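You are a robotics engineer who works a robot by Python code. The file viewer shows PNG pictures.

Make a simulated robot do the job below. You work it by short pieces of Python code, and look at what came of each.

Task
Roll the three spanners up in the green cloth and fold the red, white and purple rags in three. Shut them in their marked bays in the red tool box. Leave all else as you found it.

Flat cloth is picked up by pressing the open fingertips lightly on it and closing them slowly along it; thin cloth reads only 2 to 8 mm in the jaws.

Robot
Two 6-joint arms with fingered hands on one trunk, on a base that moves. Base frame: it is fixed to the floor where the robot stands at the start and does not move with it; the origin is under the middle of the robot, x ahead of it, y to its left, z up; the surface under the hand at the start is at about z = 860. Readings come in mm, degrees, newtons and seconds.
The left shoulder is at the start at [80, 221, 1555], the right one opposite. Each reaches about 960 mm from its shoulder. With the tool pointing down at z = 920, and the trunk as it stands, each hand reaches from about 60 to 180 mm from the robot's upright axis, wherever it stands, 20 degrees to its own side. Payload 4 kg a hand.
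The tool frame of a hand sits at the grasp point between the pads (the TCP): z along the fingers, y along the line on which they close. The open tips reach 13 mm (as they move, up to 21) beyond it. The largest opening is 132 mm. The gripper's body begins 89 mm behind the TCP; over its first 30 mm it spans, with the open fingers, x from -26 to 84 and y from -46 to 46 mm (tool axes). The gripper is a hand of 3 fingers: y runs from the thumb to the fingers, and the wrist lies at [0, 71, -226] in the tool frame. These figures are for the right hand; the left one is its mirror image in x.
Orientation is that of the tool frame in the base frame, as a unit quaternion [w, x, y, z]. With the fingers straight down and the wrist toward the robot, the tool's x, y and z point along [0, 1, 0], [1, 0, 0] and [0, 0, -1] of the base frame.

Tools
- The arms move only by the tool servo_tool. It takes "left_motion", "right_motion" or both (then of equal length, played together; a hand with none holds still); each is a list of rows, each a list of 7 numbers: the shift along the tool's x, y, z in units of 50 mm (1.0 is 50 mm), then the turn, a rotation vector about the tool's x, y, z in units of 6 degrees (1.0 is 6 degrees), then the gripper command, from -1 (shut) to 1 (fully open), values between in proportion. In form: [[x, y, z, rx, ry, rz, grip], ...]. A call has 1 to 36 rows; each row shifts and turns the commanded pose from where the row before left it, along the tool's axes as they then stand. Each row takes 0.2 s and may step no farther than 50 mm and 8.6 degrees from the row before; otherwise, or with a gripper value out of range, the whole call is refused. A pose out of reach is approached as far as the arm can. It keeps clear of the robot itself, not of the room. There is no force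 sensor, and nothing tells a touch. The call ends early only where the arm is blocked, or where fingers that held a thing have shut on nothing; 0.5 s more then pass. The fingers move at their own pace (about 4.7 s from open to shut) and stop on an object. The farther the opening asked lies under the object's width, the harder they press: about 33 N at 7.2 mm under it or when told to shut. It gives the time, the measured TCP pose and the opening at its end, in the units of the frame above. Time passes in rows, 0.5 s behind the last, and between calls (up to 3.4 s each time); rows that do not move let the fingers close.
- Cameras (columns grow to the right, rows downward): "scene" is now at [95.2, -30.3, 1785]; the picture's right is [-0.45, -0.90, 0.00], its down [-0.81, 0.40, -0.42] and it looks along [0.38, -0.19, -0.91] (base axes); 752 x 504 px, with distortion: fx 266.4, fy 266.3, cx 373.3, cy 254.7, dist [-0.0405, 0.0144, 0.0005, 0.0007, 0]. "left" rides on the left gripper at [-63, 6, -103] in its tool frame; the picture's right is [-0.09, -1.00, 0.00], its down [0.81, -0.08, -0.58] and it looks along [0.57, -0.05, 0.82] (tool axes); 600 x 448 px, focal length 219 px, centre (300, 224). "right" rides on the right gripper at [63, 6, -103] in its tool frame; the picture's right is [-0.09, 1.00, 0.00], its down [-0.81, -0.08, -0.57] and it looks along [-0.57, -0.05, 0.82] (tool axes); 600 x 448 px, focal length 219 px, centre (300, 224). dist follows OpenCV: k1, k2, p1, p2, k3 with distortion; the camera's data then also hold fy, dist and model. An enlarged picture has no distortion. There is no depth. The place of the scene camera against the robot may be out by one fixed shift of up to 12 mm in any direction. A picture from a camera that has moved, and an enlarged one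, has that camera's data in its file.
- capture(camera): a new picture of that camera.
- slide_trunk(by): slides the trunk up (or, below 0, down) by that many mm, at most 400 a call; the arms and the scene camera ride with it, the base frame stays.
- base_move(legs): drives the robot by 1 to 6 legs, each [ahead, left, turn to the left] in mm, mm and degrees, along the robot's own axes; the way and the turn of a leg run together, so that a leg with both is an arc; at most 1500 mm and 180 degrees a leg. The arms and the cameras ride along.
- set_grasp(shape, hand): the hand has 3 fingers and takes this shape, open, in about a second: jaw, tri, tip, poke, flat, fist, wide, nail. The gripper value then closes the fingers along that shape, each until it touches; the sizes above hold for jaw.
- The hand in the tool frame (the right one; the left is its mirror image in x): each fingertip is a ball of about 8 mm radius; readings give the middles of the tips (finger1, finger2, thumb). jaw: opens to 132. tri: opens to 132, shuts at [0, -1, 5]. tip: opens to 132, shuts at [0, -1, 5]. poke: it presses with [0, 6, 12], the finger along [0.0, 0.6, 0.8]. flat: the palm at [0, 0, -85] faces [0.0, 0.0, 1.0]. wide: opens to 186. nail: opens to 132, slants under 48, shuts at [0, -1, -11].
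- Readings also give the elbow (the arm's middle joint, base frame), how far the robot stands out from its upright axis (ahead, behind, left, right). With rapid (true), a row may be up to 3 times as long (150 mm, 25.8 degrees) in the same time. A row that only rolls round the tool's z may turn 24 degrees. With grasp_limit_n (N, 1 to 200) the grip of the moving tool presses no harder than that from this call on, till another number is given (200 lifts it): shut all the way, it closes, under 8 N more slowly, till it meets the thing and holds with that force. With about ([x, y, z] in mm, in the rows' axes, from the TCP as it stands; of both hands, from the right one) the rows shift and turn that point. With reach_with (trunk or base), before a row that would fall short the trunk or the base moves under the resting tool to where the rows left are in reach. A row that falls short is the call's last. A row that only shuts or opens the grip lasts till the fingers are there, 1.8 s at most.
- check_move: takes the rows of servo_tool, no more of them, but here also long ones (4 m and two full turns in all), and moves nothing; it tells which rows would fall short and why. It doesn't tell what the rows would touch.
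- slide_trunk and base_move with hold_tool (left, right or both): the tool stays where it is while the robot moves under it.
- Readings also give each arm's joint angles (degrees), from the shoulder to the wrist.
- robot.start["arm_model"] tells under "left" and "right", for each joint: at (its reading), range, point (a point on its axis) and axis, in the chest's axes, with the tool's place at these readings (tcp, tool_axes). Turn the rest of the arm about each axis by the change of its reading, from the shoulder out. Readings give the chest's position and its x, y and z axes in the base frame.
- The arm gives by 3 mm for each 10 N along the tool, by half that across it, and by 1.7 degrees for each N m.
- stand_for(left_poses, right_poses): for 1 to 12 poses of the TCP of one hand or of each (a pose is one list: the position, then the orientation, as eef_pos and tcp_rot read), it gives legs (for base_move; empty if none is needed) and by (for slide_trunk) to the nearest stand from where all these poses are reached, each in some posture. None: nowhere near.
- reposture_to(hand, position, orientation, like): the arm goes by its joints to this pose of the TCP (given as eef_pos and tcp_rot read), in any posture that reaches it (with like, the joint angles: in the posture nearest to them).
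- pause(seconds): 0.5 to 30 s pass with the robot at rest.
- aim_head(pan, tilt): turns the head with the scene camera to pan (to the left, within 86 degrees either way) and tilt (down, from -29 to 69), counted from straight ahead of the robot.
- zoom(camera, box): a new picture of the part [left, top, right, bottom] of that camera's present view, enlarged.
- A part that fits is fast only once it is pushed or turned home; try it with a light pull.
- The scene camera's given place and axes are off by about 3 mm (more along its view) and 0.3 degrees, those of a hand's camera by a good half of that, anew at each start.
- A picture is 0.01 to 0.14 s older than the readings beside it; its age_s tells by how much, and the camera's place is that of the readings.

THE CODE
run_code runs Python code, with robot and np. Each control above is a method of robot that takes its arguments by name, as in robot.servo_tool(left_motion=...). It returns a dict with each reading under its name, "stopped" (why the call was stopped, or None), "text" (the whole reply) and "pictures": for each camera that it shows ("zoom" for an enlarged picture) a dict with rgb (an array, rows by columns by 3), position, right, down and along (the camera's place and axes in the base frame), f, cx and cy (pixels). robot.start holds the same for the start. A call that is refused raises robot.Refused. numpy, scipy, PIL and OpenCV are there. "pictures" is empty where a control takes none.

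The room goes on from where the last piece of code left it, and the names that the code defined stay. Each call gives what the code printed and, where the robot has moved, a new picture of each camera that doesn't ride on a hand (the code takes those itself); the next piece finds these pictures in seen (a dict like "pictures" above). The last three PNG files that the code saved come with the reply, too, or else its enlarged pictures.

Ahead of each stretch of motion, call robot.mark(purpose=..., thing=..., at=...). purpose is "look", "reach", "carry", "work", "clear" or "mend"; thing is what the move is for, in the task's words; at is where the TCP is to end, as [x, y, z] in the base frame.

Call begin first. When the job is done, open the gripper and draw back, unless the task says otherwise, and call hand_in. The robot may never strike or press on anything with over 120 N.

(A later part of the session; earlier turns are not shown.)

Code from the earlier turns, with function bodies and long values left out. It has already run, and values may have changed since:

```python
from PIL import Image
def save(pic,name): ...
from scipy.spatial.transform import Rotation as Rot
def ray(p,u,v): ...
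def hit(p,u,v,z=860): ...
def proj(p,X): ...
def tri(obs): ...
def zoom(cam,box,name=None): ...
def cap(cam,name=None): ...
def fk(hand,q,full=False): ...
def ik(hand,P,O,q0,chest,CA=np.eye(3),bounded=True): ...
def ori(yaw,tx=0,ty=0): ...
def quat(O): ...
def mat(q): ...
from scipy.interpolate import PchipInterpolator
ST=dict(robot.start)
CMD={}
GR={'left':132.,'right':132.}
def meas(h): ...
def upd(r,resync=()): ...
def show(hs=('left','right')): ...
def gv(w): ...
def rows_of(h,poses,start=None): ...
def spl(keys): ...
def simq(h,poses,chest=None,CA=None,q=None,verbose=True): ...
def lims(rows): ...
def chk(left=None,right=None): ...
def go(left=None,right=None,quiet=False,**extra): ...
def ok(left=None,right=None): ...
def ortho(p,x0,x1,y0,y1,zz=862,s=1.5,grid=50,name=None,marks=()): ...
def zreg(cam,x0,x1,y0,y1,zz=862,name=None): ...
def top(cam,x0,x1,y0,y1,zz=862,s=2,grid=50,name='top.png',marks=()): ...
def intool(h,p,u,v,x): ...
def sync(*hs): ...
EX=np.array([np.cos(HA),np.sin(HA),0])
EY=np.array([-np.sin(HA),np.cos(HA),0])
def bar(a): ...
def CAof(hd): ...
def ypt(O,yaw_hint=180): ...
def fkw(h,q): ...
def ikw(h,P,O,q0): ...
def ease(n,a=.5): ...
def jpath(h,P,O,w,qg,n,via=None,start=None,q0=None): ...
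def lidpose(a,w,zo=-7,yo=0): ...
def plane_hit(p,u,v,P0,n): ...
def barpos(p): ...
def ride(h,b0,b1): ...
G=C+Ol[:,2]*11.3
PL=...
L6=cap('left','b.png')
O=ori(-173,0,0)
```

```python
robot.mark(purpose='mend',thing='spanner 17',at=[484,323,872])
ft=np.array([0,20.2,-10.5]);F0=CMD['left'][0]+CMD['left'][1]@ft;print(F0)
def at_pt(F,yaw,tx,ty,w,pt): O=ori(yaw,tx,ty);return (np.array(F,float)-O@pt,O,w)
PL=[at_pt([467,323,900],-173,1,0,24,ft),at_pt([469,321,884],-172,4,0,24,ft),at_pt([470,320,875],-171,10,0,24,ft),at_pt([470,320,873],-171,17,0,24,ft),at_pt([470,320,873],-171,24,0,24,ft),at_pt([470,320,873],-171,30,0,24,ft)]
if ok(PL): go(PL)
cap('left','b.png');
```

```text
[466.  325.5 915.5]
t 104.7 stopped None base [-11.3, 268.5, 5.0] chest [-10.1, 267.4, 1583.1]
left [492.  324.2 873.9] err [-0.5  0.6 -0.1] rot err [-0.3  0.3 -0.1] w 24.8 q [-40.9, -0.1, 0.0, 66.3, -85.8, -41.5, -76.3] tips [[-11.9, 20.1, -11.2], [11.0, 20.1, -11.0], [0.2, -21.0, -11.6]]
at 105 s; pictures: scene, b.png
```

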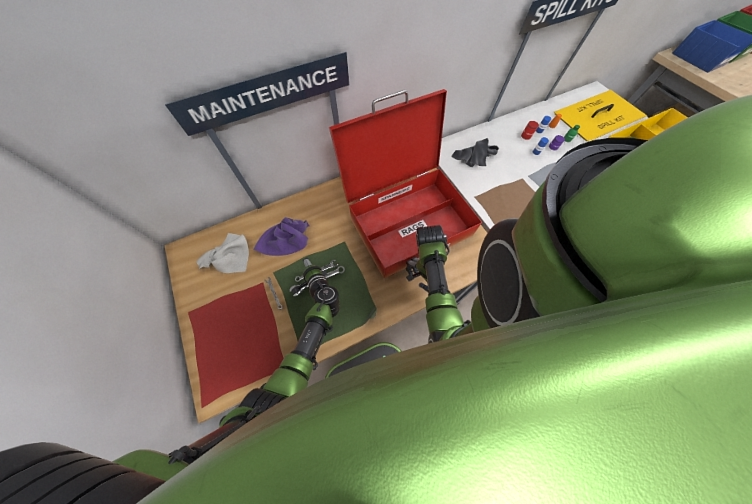

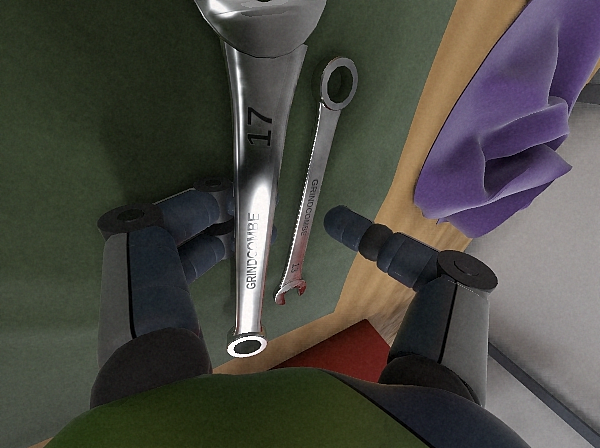

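```python
def ftn(w): return np.array([0,w/2+8,-10.7])
PL=[at_pt([470,320,874+i*.4],-171-i*.3,tx,0,w,ftn(wm)) for i,(tx,w,wm) in enumerate([(24,34,25),(17,40,30),(11,46,35),(6,52,40),(1,58,46),(-3,60,52),(-5,60,57)])]
if ok(PL): go(PL)
cap('left','b.png');
```

```text
t 107.1 stopped None base [-11.3, 268.5, 5.0] chest [-11.1, 267.2, 1583.1]
left [507.1 325.2 868.3] err [2.  0.8 5.7] rot err [-0.3 -1.   0.3] w 60.0 q [-28.4, 12.7, 0.0, 61.9, -24.7, -45.2, -136.0] tips [[-12.2, 39.2, -1.5], [12.7, 38.5, -1.7], [0.7, -34.9, -4.9]]
at 107 s; pictures: scene, b.png
```

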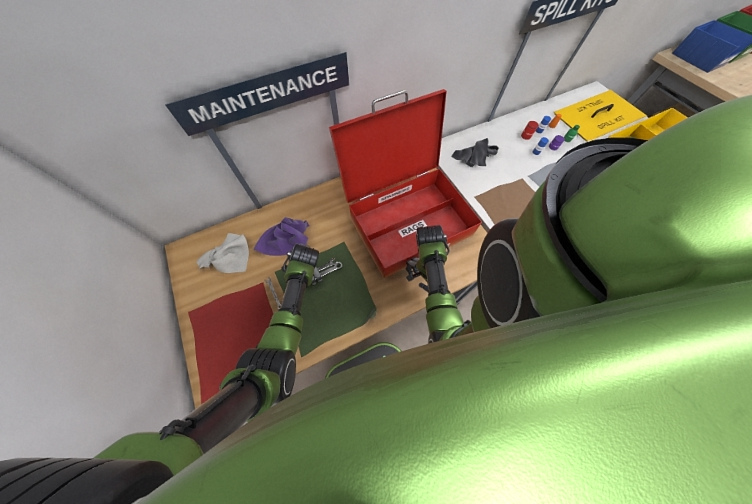

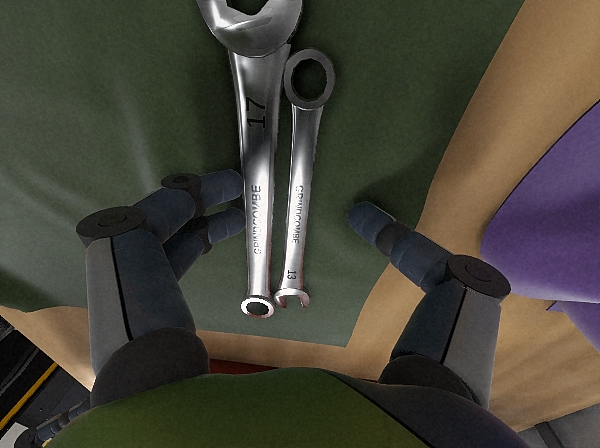

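```python
robot.mark(purpose='reach',thing='spanner 10',at=[478,482,858])
P=CMD['left'][0];yl=ypt(CMD['left'][1],-173);Pr=CMD['right'][0];yr=ypt(CMD['right'][1],10);print(P,yl,Pr,yr)
PL=spl([(0,*P,*yl,60),(2,P[0],P[1],P[2]+28,-168,-3,0,45),(8,490,420,915,-122,0,0,20),(14,478,482,882,-80.7,0,0,20)])
PR=spl([(0,*Pr,*yr,36),(3,Pr[0]-3,Pr[1]+3,Pr[2]+35,26,-24,6,60),(8,345,20,1010,64,-30,3,90),(14,400,60,1040,111,-18,0,132)])
simq('left',PL,verbose=False);simq('right',PR,verbose=False);print(lims(rows_of('left',PL)),lims(rows_of('right',PR)))
PR=spl([(0,*Pr,*yr,36),(3,Pr[0]-3,Pr[1]+3,Pr[2]+30,22,-22,6,50),(8,340,20,1000,57,-29,3,50),(14,400,60,1040,101,-18,0,50)])
if ok(PL,PR): go(PL,PR)
L7=top('left',400,570,430,530,864,s=5,grid=10,name='a.png');GC=top('scene',200,640,120,520,863,s=2.2,grid=20,name='b.png')
```

```text
[505.1 324.4 862.6] [-172.8   -5.    -0. ] [328.6 -24.  889.1] [10.2 -9.   8.2]
left max err 0.0 max dq 7 qmin [ -29.5    8.4    0.    60.8  -40.3  -91.  -134.6] qmax [-15.5  14.5   0.   74.6 -25.5 -47.8 -65.6]
right max err 0.0 max dq 7 qmin [   4.4  -20.1    0.    97.6  -20.9 -107.1 -115.4] qmax [ 30.7  -8.8   0.  118.5  -9.4 -99.3 -40.4]
(np.float64(21.9), np.float64(9.05)) (np.float64(23.0), np.float64(8.62))
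too fast left (np.float64(21.9), np.float64(9.05))
at 107 s; pictures: a.png, b.png
```

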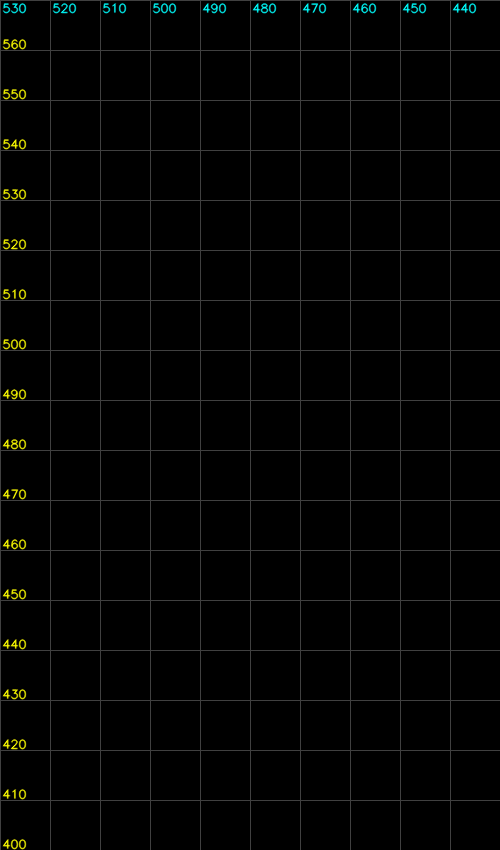

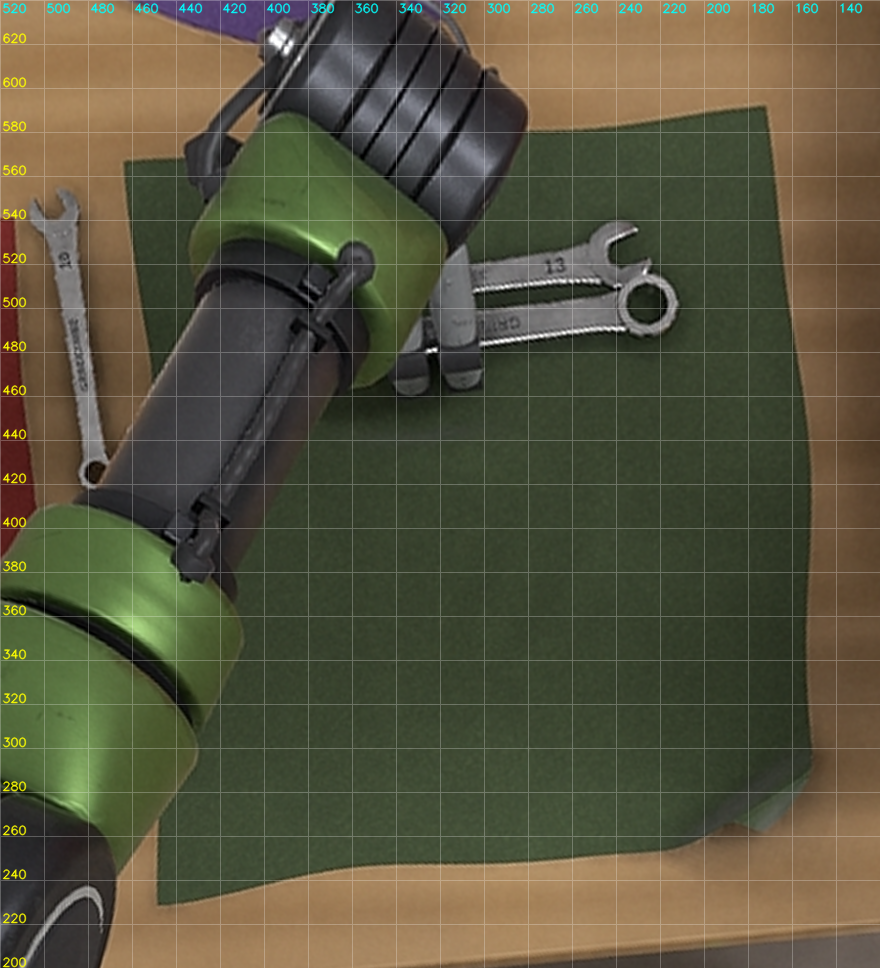

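```python
def build(h,keys,N,T):
    P,O=CMD[h];y=ypt(O,keys[0][4]);y[0]+=360*round((keys[0][4]-y[0])/360)
    K=np.array([(0,*P,*y,GR[h])]+[tuple(k) for k in keys],float)
    f=PchipInterpolator(K[:,0],K[:,1:],axis=0)
    out=[]
    for t in np.arange(1,N+1)*T/N:
        v=f(min(t,K[-1,0]));j=min(np.searchsorted(K[:,0],t-1e-9),len(K)-1)
        out.append((v[:3],ori(*v[3:6]),K[j,7] if STEPW else v[6]))
    return out
STEPW=True
def plan(L=None,R=None):
    T=max(k[-1][0] for k in(L,R) if k);N=int(round(T))
    while True:
        ps={h:build(h,k,N,T) for h,k in(('left',L),('right',R)) if k}
        l=[lims(rows_of(h,p)) for h,p in ps.items()]
        if max(a[0] for a in l)<49.5 and max(a[1] for a in l)<8.5: return ps
        N+=1
def mv(L=None,R=None,run=True,sim=False,**kw):
    ps=plan(L,R)
    if sim:
        for h,p in ps.items(): simq(h,p,verbose=False)
    if not ok(ps.get('left'),ps.get('right')): print('NOT RUN');return False
    if run:
        r=go(ps.get('left'),ps.get('right'),**kw);return not r['stopped']
    print('ok',len(list(ps.values())[0]));return True
mv([(2,P[0],P[1],P[2]+28,-166,-3,0,20),(8,490,420,915,-122,0,0,20),(14,478,482,882,-80.7,0,0,20)],
   [(3,Pr[0]-3,Pr[1]+3,Pr[2]+30,22,-22,6,50),(8,340,20,1000,57,-29,3,50),(14,400,60,1040,101,-18,0,50)])
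L7=top('left',400,570,430,530,864,s=5,grid=10,name='a.png');cap('left','b.png');
```

```text
t 111.2 stopped None base [-11.3, 268.5, 5.0] chest [-8.5, 267.8, 1583.0]
left [477.4 483.  880.7] err [-0.6  1.  -1.3] rot err [-0.2  0.2  0.1] w 20.0 q [-15.4, 13.3, 0.0, 62.7, -37.0, -91.5, -66.0] tips [[-12.4, 17.7, -11.1], [11.9, 18.1, -11.2], [-0.5, -19.5, -12.4]]
right [ 399.8   61.3 1039.8] err [-0.2  1.3 -0.2] rot err [-0.1  0.2 -0.1] w 49.8 q [4.2, -9.6, 0.0, 117.7, -22.4, -103.2, -106.1] tips [[11.6, 32.5, -10.5], [-12.0, 32.5, -10.2], [-0.5, -33.4, -9.5]]
at 111 s; pictures: scene, a.png, b.png
```

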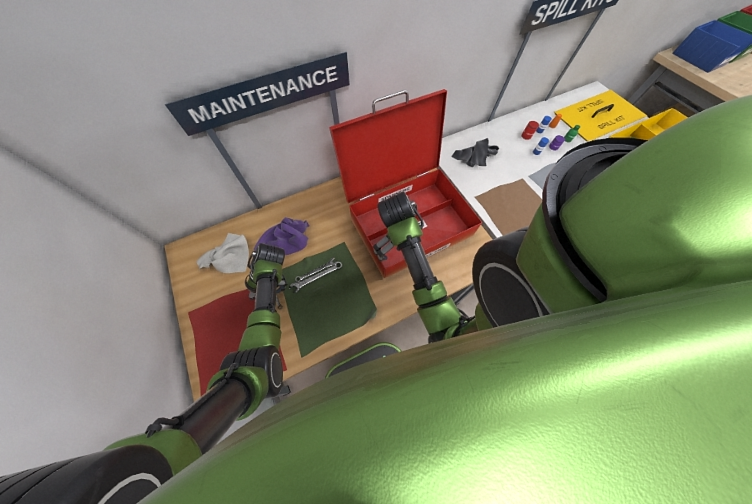

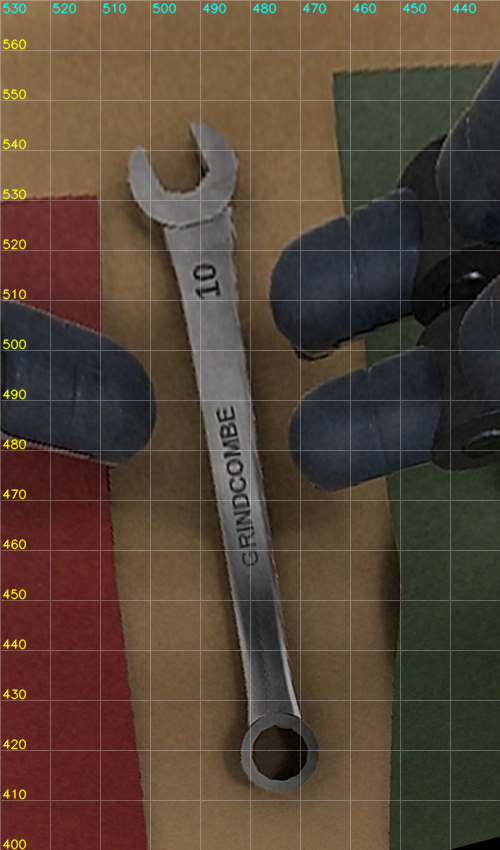

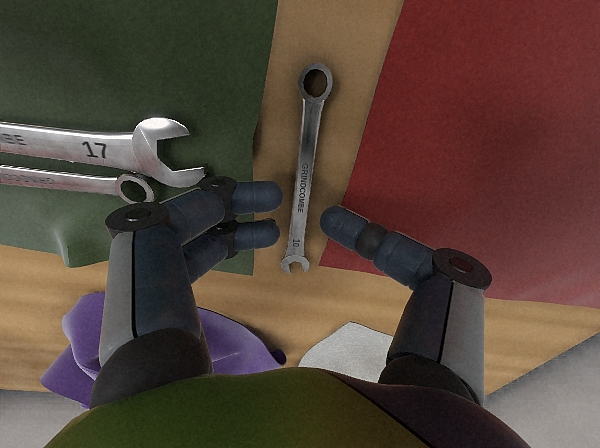

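```python
sync('left','right');O=ori(-81)
X=[479,483.6]
go([([*X,869],O,20),([*X,861],O,20),([*X,858],O,20),([*X,856],O,20),([*X,856],O,0),([*X,856],O,0)],grasp_limit_n=5)
zoom('left',[220,150,400,285],'a.png')
robot.mark(purpose='carry',thing='spanner 10',at=[497,315,872])
go([([*X,859.5],O,0),([*X,864.5],O,0),([*X,871],O,0)])
zoom('left',[220,150,400,285],'b.png');cap('left','c.png');
```

```text
t 113.7 stopped None base [-11.2, 268.5, 5.0] chest [-9.1, 267.6, 1583.0]
left [479.6 484.1 857.7] err [0.6 0.5 1.7] rot err [ 0.1 -0.2 -0.1] w 5.4 q [-15.4, 15.3, 0.0, 55.6, -37.5, -87.1, -63.0] tips [[-11.3, 9.2, -11.6], [11.7, 9.5, -9.6], [-0.6, -10.9, -12.2]]
t 114.8 stopped None base [-11.3, 268.5, 5.0] chest [-8.8, 267.8, 1583.0]
left [478.8 483.7 870.4] err [-0.2  0.1 -0.6] rot err [ 0.  -0.1 -0.1] w 4.3 q [-15.4, 14.1, 0.0, 59.7, -37.4, -89.4, -64.8] tips [[-11.3, 9.2, -11.6], [11.7, 9.5, -9.6], [0.0, -10.3, -12.9]]
at 115 s; pictures: scene, a.png, b.png, c.png
```

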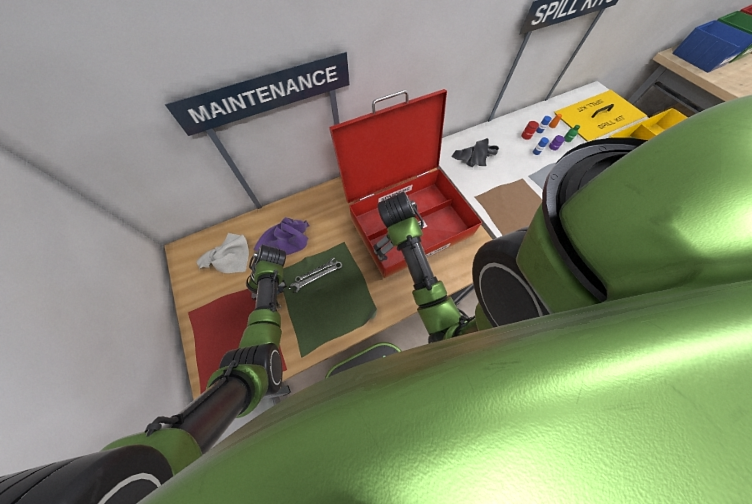

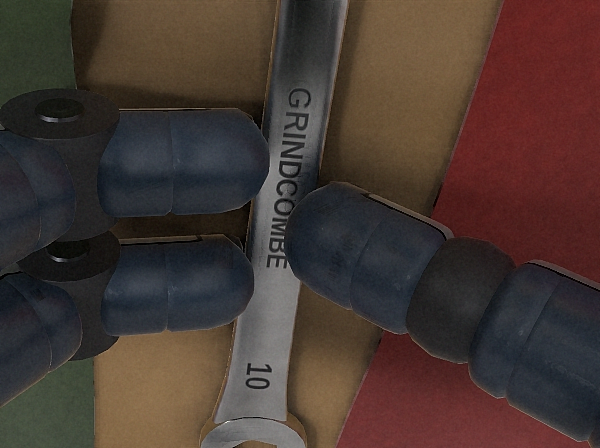

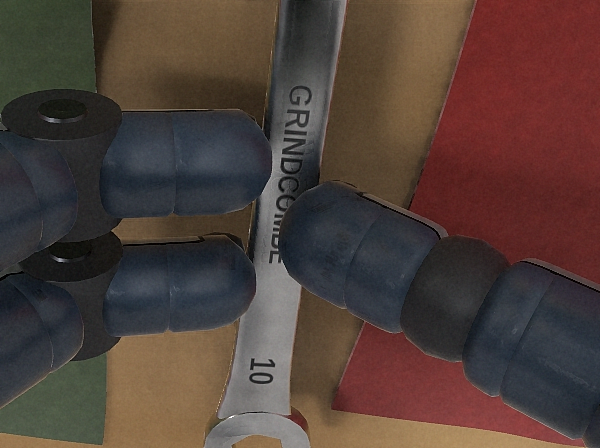

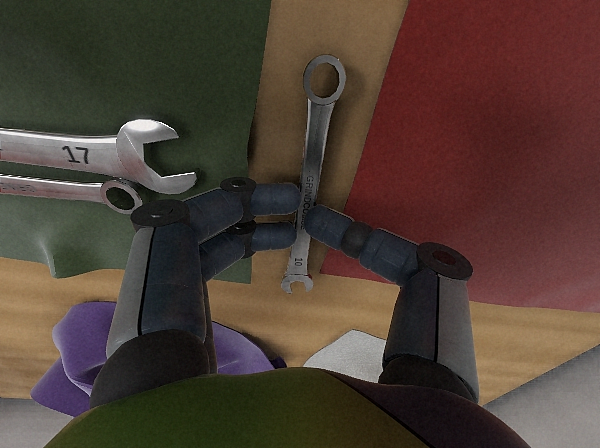

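```python
GC=top('scene',430,620,140,480,866,s=2.8,grid=10,name='a.png')
top('left',430,600,280,470,864,s=4.5,grid=10,name='b.png');
```

```text
at 115 s; pictures: a.png, b.png
```

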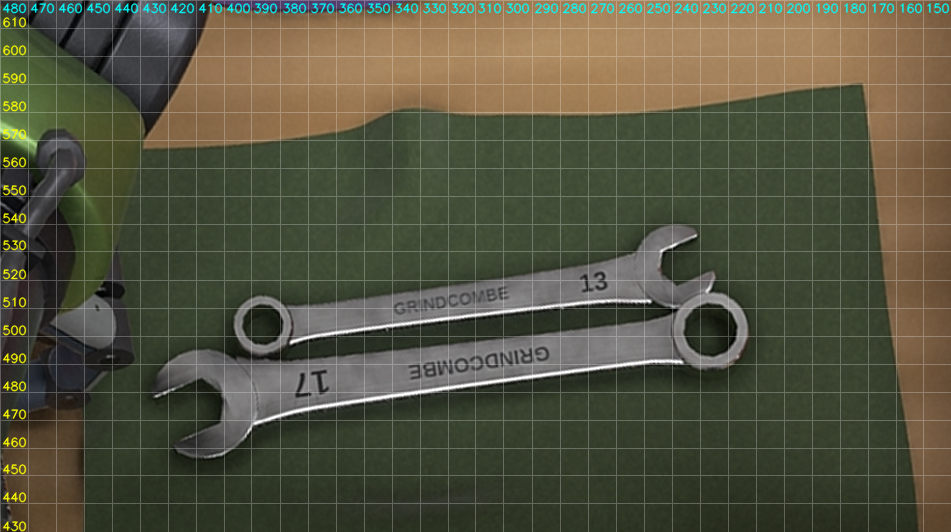

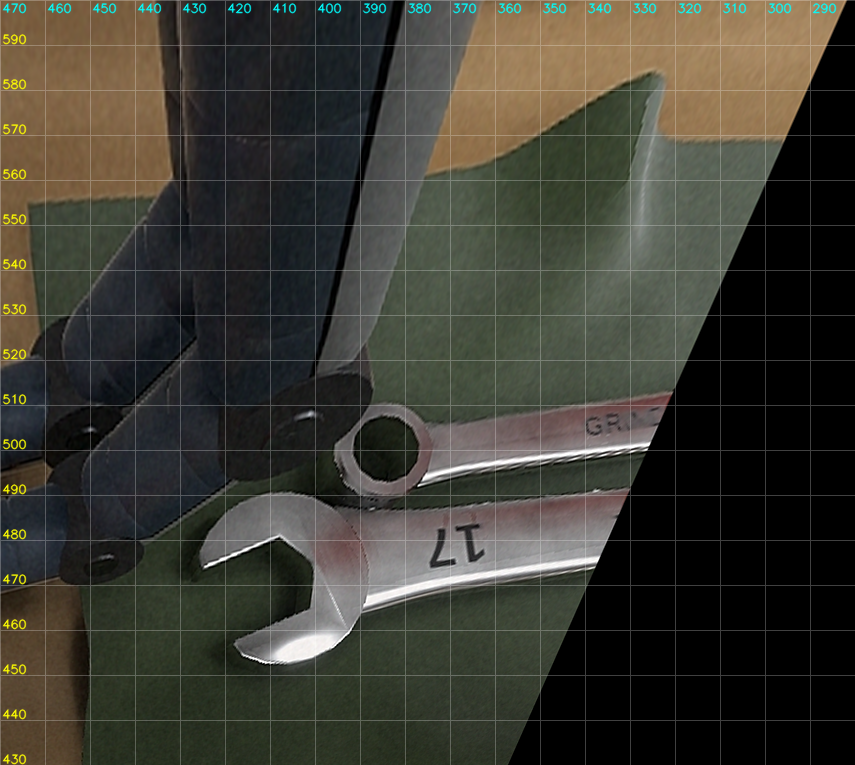

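```python
SB=np.array([4.4,1.0,0])
def fixs(p):
    p=dict(p);p['position']=np.array(p['position'],float)-Rot.from_euler('z',ST['robot x, y, heading'][2],degrees=True).apply(SB);return p
def zoom(cam,box,name=None):
    z=robot.zoom(camera=cam,box=[int(b) for b in box])['pictures']['zoom']
    if name: save(z,name)
    return fixs(z) if cam=='scene' else z
def cap(cam,name=None):
    z=robot.capture(camera=cam)['pictures'][cam]
    if name: save(z,name)
    return fixs(z) if cam=='scene' else z
upd(robot.set_grasp(shape='jaw',hand='right'))
mv([(2,479,478,888,-86,0,0,0),(8,490,385,900,-133,0,0,0),(13,496,316,884,-171,0,0,0),(16,496,313,869.5,-172.5,0,0,0)],
   [(8,470,110,1040,146,-6,0,22),(16,530,140,1010,185,0,0,22)],sim=True)
cap('left','a.png');
```

```text
left max err 0.0 max dq 6 qmin [ -31.8    8.4    0.    61.2  -40.7  -90.  -129.8] qmax [-15.6  14.    0.   71.9 -30.4 -44.5 -66.8]
right max err 0.0 max dq 5 qmin [  -8.8   -8.     0.   100.6  -26.2 -101.6 -172.3] qmax [   2.1    0.2    0.   115.9   -5.   -61.1 -109.1]
t 120.5 stopped None base [-11.3, 268.5, 5.0] chest [-8.3, 267.6, 1583.0]
left [496.5 313.  869.2] err [ 0.5  0.  -0.3] rot err [ 0.2 -0.3 -0.1] w 4.3 q [-32.1, 9.5, 0.0, 65.7, -31.5, -44.7, -128.9] tips [[-11.9, 7.1, -11.3], [11.7, 9.5, -9.6], [0.2, -10.3, -13.9]]
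right [ 530.7  139.6 1010.6] err [ 0.7 -0.4  0.6] rot err [-0.1 -0.1 -0.1] w 22.4 q [-7.1, -0.4, 0.0, 101.6, -5.5, -61.3, -172.0] tips [[12.6, 18.6, 5.7], [-11.8, 18.3, 5.0], [0.7, -20.1, 4.2]]
at 121 s; pictures: scene, a.png
```

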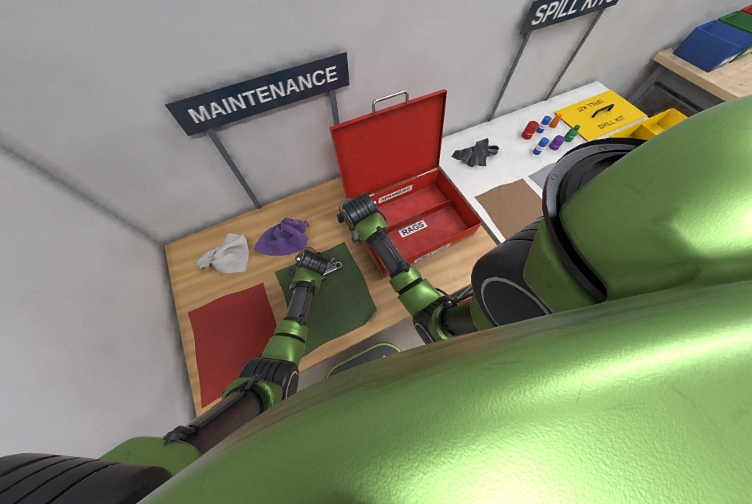

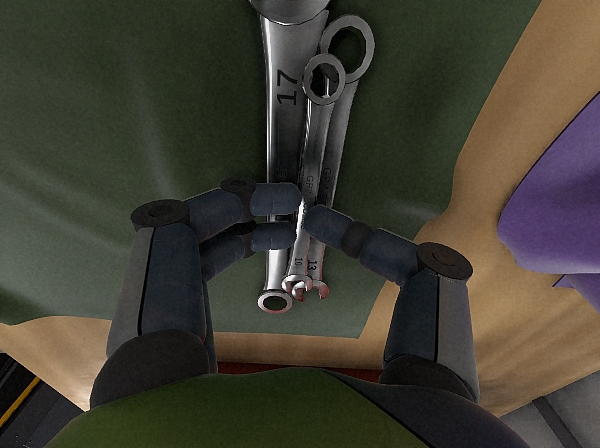

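```python
robot.mark(purpose='clear',thing='spanner 10',at=[500,325,912])
P,O=CMD['left']
go([(P,O,18),(P+[0,0,5],O,20),(P+[1,3,22],O,24),(P+[4,12,42],O,28)],quiet=True,grasp_limit_n=200)
cap('left','a.png')
upd(robot.set_grasp(shape='jaw',hand='left'));GR['left']=132
robot.mark(purpose='reach',thing='far edge of the green cloth',at=[539,435,875])
sync('left','right')
mv([(10,525,405,922,-174,-1,0,22),(19,539,434,895,-175,-2,0,22)],[(10,555,185,965,184,-1,0,22),(19,562,197,895,184,-2,0,22)],sim=True)
a=ortho(zreg('left',480,600,370,490),480,600,370,490,862,4,10);b=ortho(zreg('right',500,620,140,260),500,620,140,260,862,4,10)
Image.fromarray(np.hstack([a,b])).save('b.png')
```

```text
left max err 0.0 max dq 2 qmin [ -28.7    6.7    0.    69.3  -25.5  -50.5 -160. ] qmax [ -13.8   10.3    0.    78.1  -12.4  -43.2 -138.5]
right max err 0.0 max dq 2 qmin [ -13.4    0.9    0.    68.9  -12.9  -60.8 -171. ] qmax [  -7.8   10.6    0.    99.4   -5.9  -43.2 -159.1]
t 128.5 stopped None base [-11.3, 268.5, 5.0] chest [-7.8, 268.3, 1583.0]
left [538.9 434.1 894.7] err [-0.1  0.1 -0.3] rot err [-0.3 -0.1  0.3] w 21.2 q [-13.8, 9.4, 0.0, 70.8, -12.4, -43.4, -159.6] tips [[-11.5, 18.9, 3.9], [11.9, 19.1, 5.4], [0.0, -20.6, 4.0]]
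right [561.7 197.8 894.9] err [-0.3  0.8 -0.1] rot err [ 0.  -0.1  0.5] w 22.4 q [-13.7, 9.7, 0.0, 70.5, -12.9, -43.4, -159.3] tips [[12.6, 18.6, 5.7], [-11.8, 18.3, 5.0], [0.7, -20.1, 4.2]]
at 128 s; pictures: scene, a.png, b.png
```

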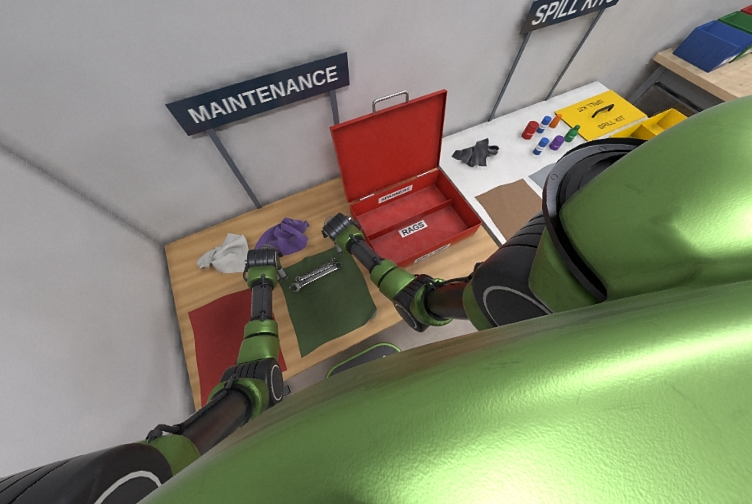

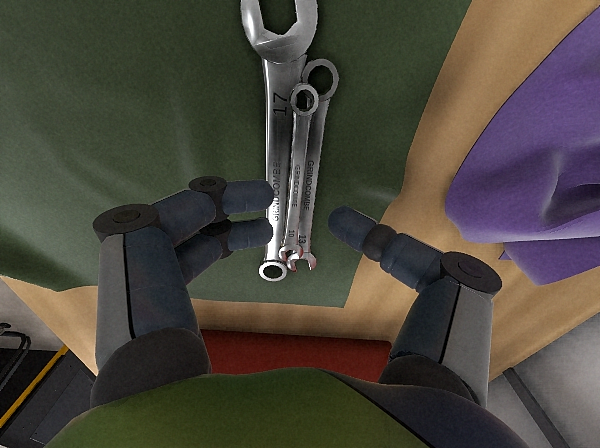

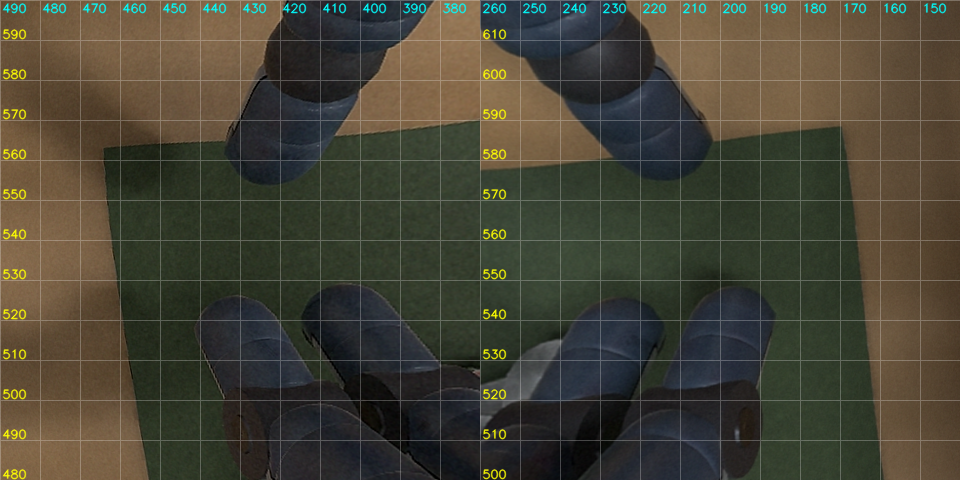

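```python
sync('left','right')
OL=ori(-175,-2);OR=ori(185,-2)
def both(fn): return fn('left'),fn('right')
PP={'left':np.array([542.5,434,0.]),'right':np.array([563.5,198,0.])};OO={'left':OL,'right':OR}
go(*both(lambda h:[(PP[h]+[0,0,zz],OO[h],22) for zz in(884,877,874)]))
def handzoom(name,box=(200,110,400,290)):
    a=zoom('left',box)['rgb'];b=zoom('right',box)['rgb'];Image.fromarray(np.hstack([a,b]).astype(np.uint8)).save(name)
handzoom('a.png')
go(*both(lambda h:[(PP[h]+[0,0,874]-EX*d,OO[h],w) for d,w in((2,17),(4.5,12),(7,7),(9.5,0),(11,0),(11,0),(11,0))]),grasp_limit_n=20)
handzoom('b.png')
```

```text
t 130.3 stopped None base [-11.3, 268.5, 5.0] chest [-8.9, 268.4, 1583.1]
left [542.6 434.1 875.9] err [0.1 0.1 1.9] rot err [-0.1  0.1 -0.2] w 21.9 q [-13.7, 11.5, 0.0, 64.8, -13.0, -39.8, -159.1] tips [[-11.5, 18.9, 3.9], [11.9, 19.1, 5.4], [0.0, -20.6, 4.0]]
right [564.4 198.1 875.8] err [0.9 0.1 1.8] rot err [ 0.  -0.5 -0.1] w 20.9 q [-13.5, 11.3, 0.0, 64.9, -13.3, -39.2, -158.9] tips [[12.6, 18.6, 5.7], [-11.8, 18.3, 5.0], [0.7, -20.1, 4.2]]
t 132.3 stopped None base [-11.3, 268.5, 5.0] chest [-9.0, 268.1, 1583.0]
left [532.  432.9 876. ] err [ 0.5 -0.1  2. ] rot err [-0.2  0.2 -0.2] w 0.0 q [-14.0, 9.6, 0.0, 67.2, -12.9, -40.4, -159.0] tips [[-12.4, 3.9, 5.6], [12.2, 4.2, 6.2], [0.5, -6.5, 4.2]]
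right [552.3 196.9 874.7] err [-0.2 -0.1  0.7] rot err [ 0.  -0.1 -0.2] w 0.0 q [-13.9, 9.4, 0.0, 67.2, -13.5, -40.0, -158.5] tips [[12.5, 1.8, 4.8], [-12.1, 3.2, 4.9], [0.4, -0.8, 3.0]]
at 132 s; pictures: scene, a.png, b.png
```

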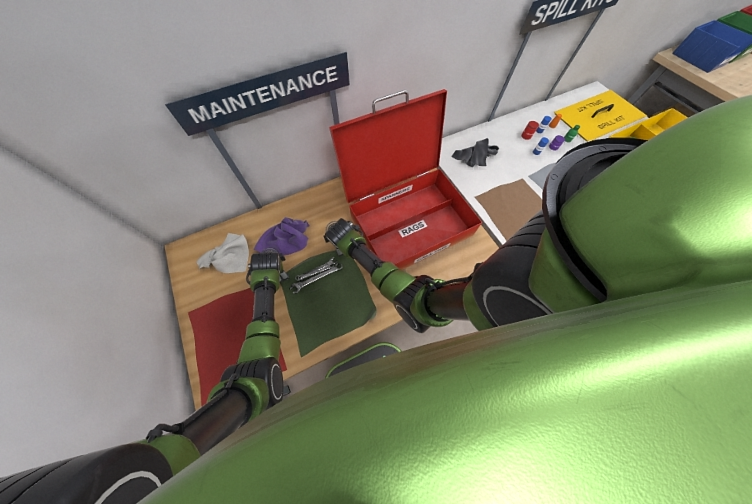

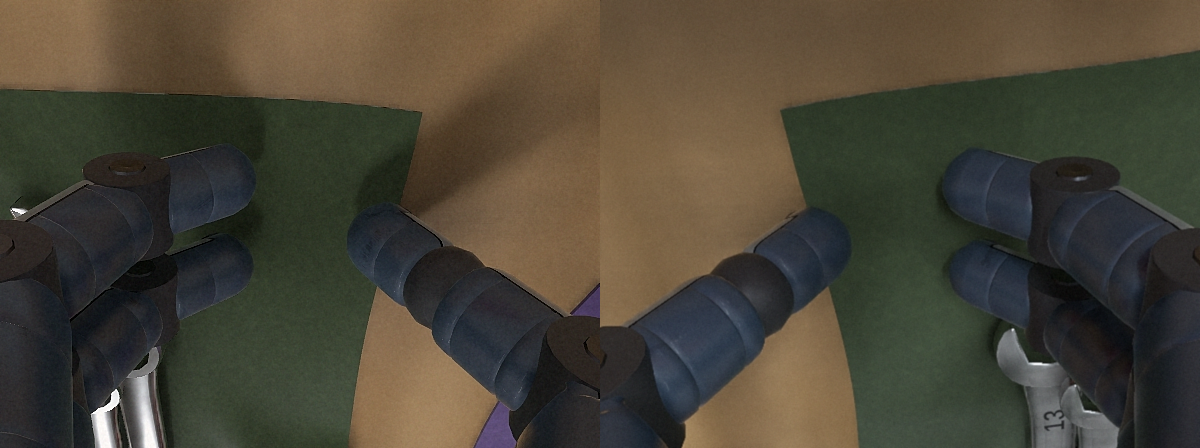

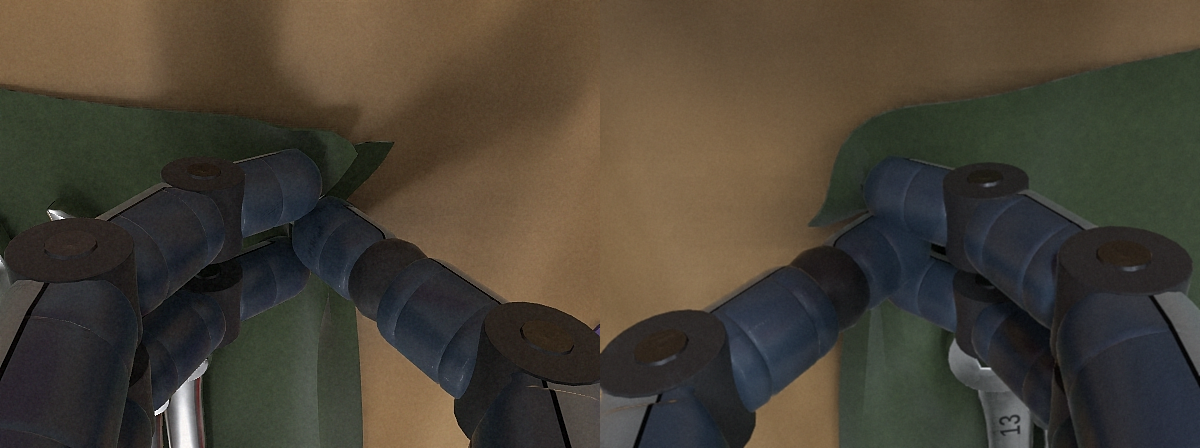

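```python
handzoom('a.png',(250,140,370,260))
zoom('scene',[270,225,370,295],'b.png');
```

```text
at 133 s; pictures: a.png, b.png
```

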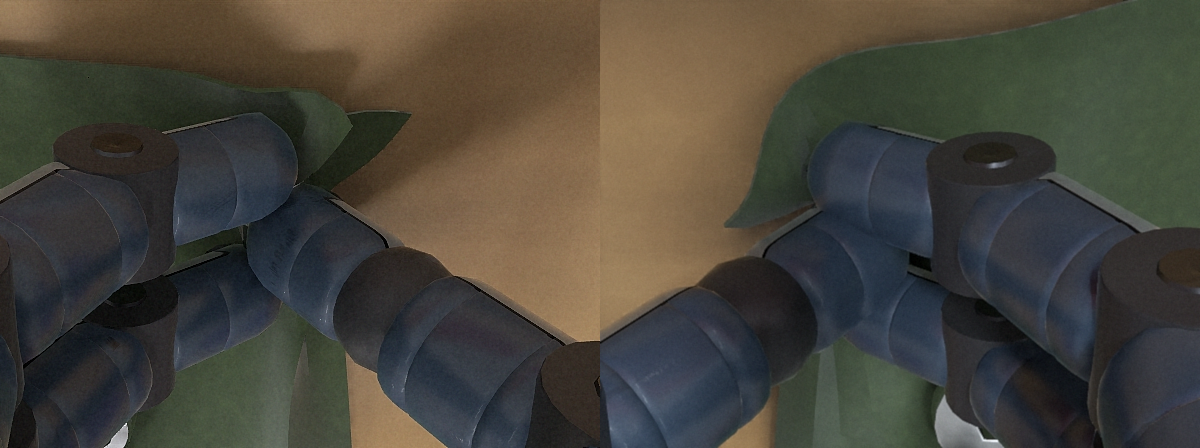

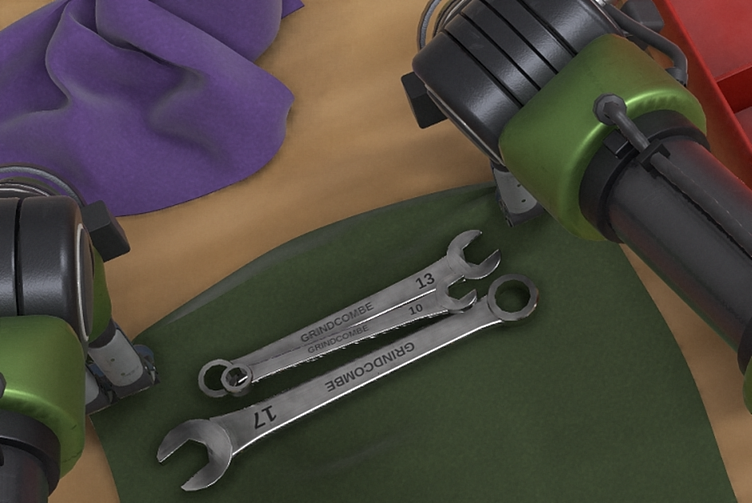

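```python
robot.mark(purpose='work',thing='green cloth, its far edge over the spanners',at=[470,430,885])
go(*both(lambda h:[(PP[h]+[0,0,zz]-EX*d,OO[h],0) for d,zz in((11,880),(12,890),(15,902))]))
handzoom('a.png')
```

```text
t 134.5 stopped None base [-11.3, 268.5, 5.0] chest [-8.1, 268.2, 1583.0]
left [527.  432.9 901.8] err [-0.6  0.3 -0.2] rot err [-0.1  0.4 -0.2] w 0.0 q [-14.2, 7.5, 0.0, 74.6, -11.9, -45.7, -160.4] tips [[-12.0, 4.0, 5.0], [12.2, 4.2, 6.2], [0.6, -6.8, 3.8]]
right [548.5 195.9 902. ] err [-0.1 -0.7  0. ] rot err [ 0.  -0.1 -0.1] w 0.0 q [-13.9, 7.2, 0.0, 74.8, -12.2, -45.3, -160.3] tips [[12.0, 1.1, 5.1], [-12.5, 2.1, 6.0], [0.4, -0.8, 3.0]]
at 135 s; pictures: scene, a.png
```

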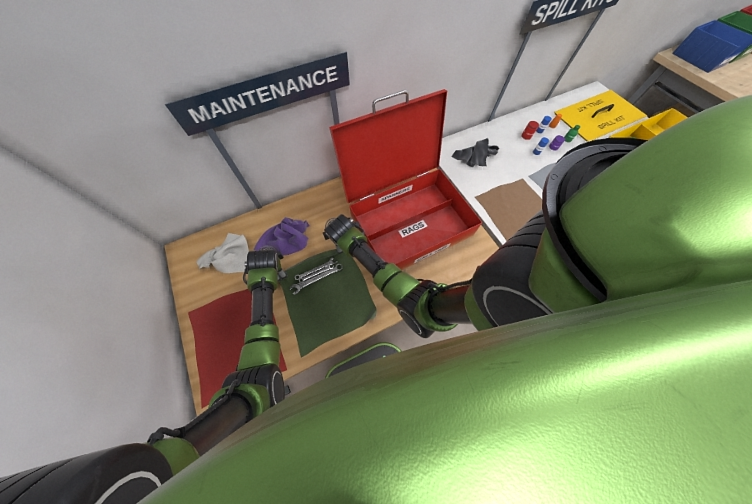

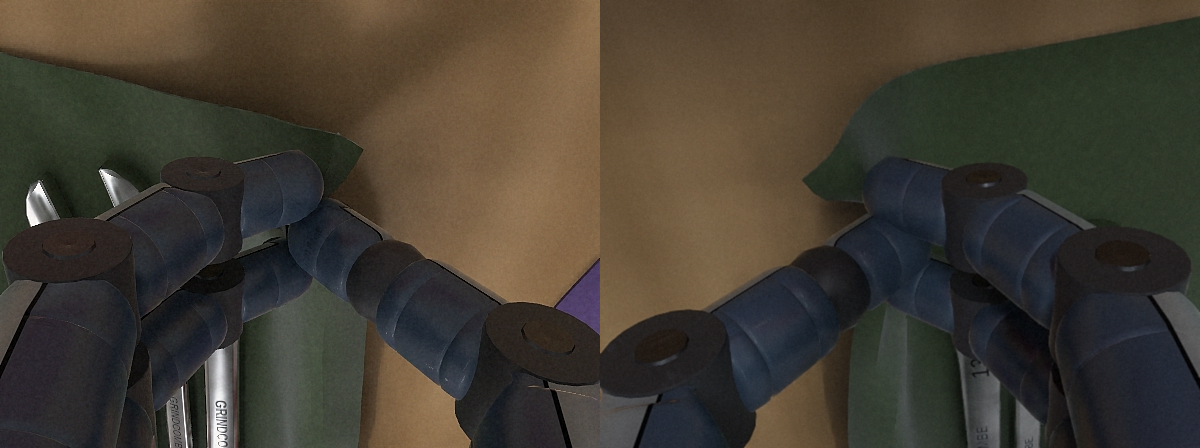

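```python
handzoom('a.png',(230,110,390,330))
zoom('scene',[270,225,370,295],'b.png');
```

```text
at 138 s; pictures: a.png, b.png
```

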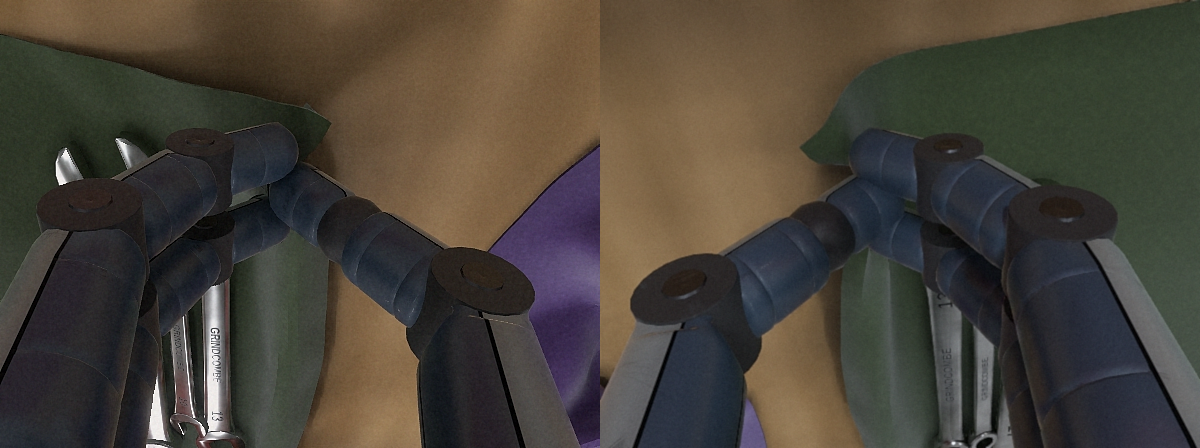

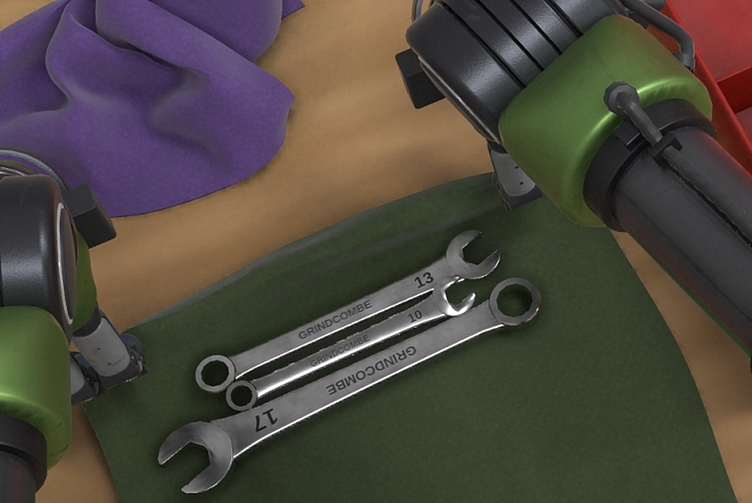

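```python
p=cap('right');print(p['position'])
a=ortho(zreg('left',400,600,330,490),400,600,330,490,862,3,10);b=ortho(zreg('right',420,620,140,300),420,620,140,300,862,3,10)
Image.fromarray(np.hstack([a,b])).save('b.png')
```

```text
[ 550.7  132.6 1004.4]
at 142 s; pictures: b.png
```

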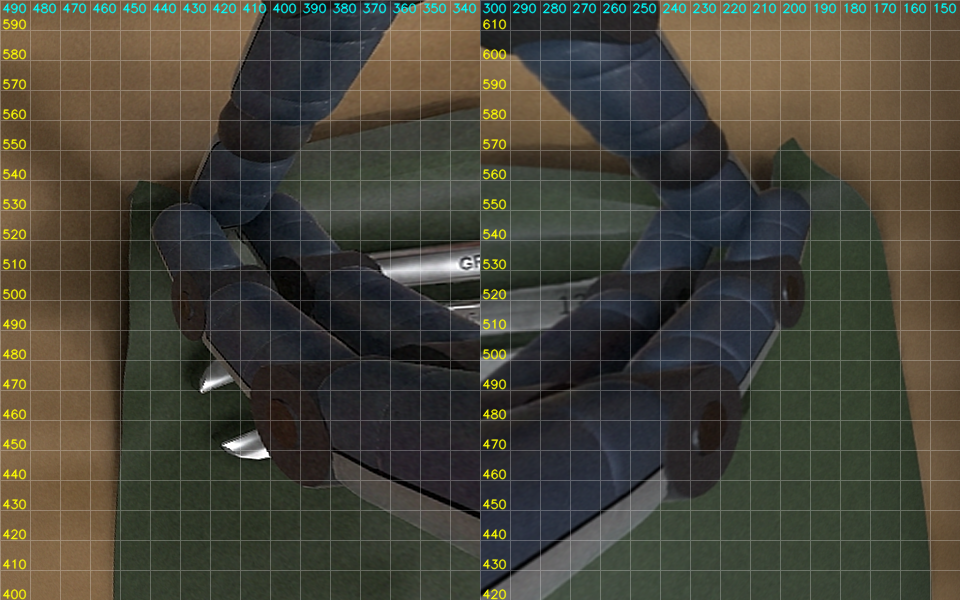

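```python
E7=np.array([np.cos(np.radians(7)),np.sin(np.radians(7)),0])
U0={h:CMD[h][0]@E7 for h in CMD};print(U0)
B0={h:CMD[h][0].copy() for h in CMD}
def upose(h,u,zz,tx=-2,w=0,dy=0):
    p=B0[h]+E7*(u-U0[h])+EY*dy*(1 if h=='left' else -1);p[2]=zz
    return (p,ori(-175 if h=='left' else 185,tx),w)
go(*both(lambda h:[upose(h,u+(3 if h=='left' else -2),zz,tx) for u,zz,tx in((566,909,-1),(557,915,0),(547,919,2),(537,920,4),(527,918,6),(518,913,8))]))
handzoom('a.png',(180,110,420,330));zoom('scene',[270,225,370,305],'b.png');
```

```text
{'left': np.float64(576.3549838977652), 'right': np.float64(568.4372880386182)}
t 146.3 stopped None base [-11.3, 268.5, 5.0] chest [-9.9, 268.0, 1583.1]
left [472.  425.9 913.5] err [-0.6  0.   0.5] rot err [ 0.1  0.2 -0.1] w 0.0 q [-18.6, -6.4, 0.0, 89.6, -22.1, -38.9, -149.9] tips [[-12.0, 4.0, 5.0], [12.4, 3.1, 6.3], [0.1, -5.4, 2.5]]
right [496.2 190.3 913.5] err [-0.3  0.   0.5] rot err [ 0.2  0.1 -0.2] w 0.0 q [-17.3, -6.3, 0.0, 89.4, -20.7, -38.3, -151.5] tips [[12.0, 1.1, 5.1], [-12.5, 2.1, 6.0], [0.4, -0.8, 3.0]]
at 147 s; pictures: scene, a.png, b.png
```

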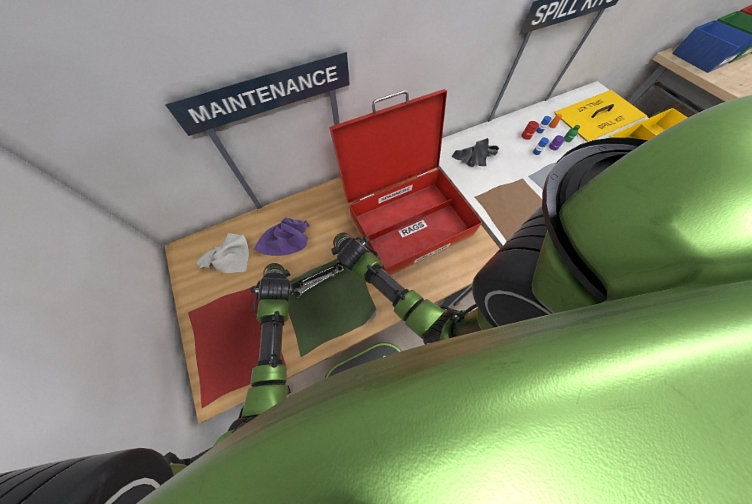

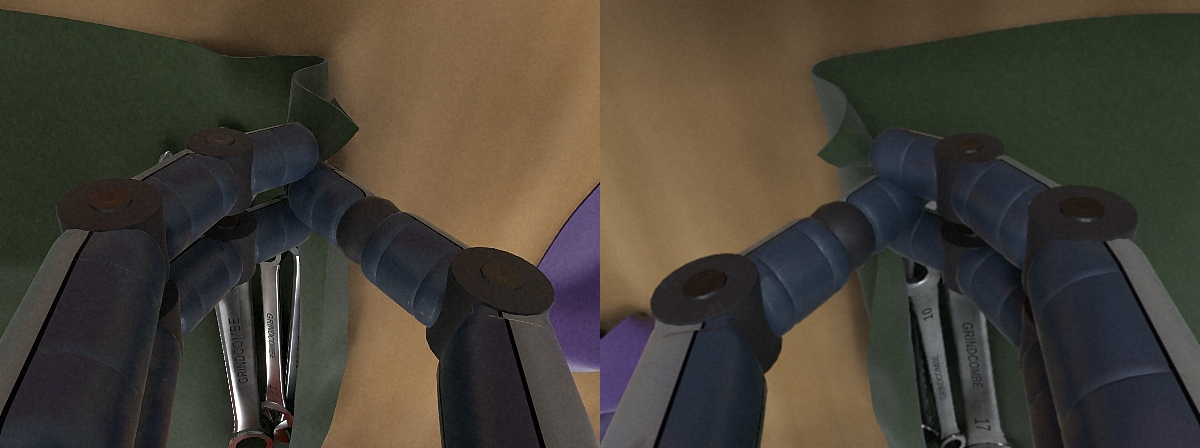

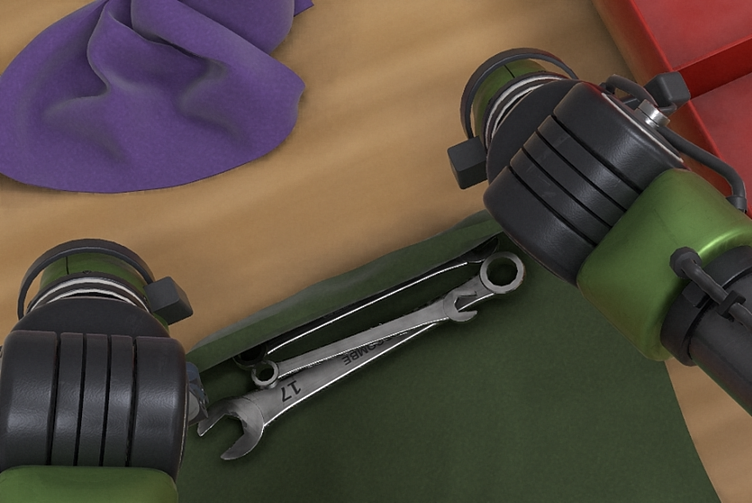

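```python
go(*both(lambda h:[upose(h,u+(0 if h=='left' else -2),zz,tx,dy=dy) for u,zz,tx,dy in((511,911,9,0.5),(502,908,10,1),(493,903,10,1.5),(485,898,10,2))]))
handzoom('a.png',(180,110,420,400));zoom('scene',[270,235,370,315],'b.png');
```

```text
t 150.2 stopped None base [-11.2, 268.5, 5.0] chest [-9.8, 268.1, 1583.0]
left [436.3 423.9 898.6] err [-0.4  0.4  0.6] rot err [ 0.   0.3 -0.1] w 0.0 q [-21.1, -11.7, 0.0, 91.4, -28.5, -35.3, -142.2] tips [[-12.0, 4.0, 5.0], [11.7, 3.0, 5.1], [0.1, -5.4, 2.5]]
right [463.8 184.  898.2] err [-0.1 -0.2  0.2] rot err [-0.1  0.3 -0.1] w 0.0 q [-19.2, -11.3, 0.0, 90.9, -26.8, -34.3, -144.7] tips [[12.0, 1.1, 5.1], [-12.5, 2.1, 6.0], [0.4, -0.8, 3.0]]
at 150 s; pictures: scene, a.png, b.png
```

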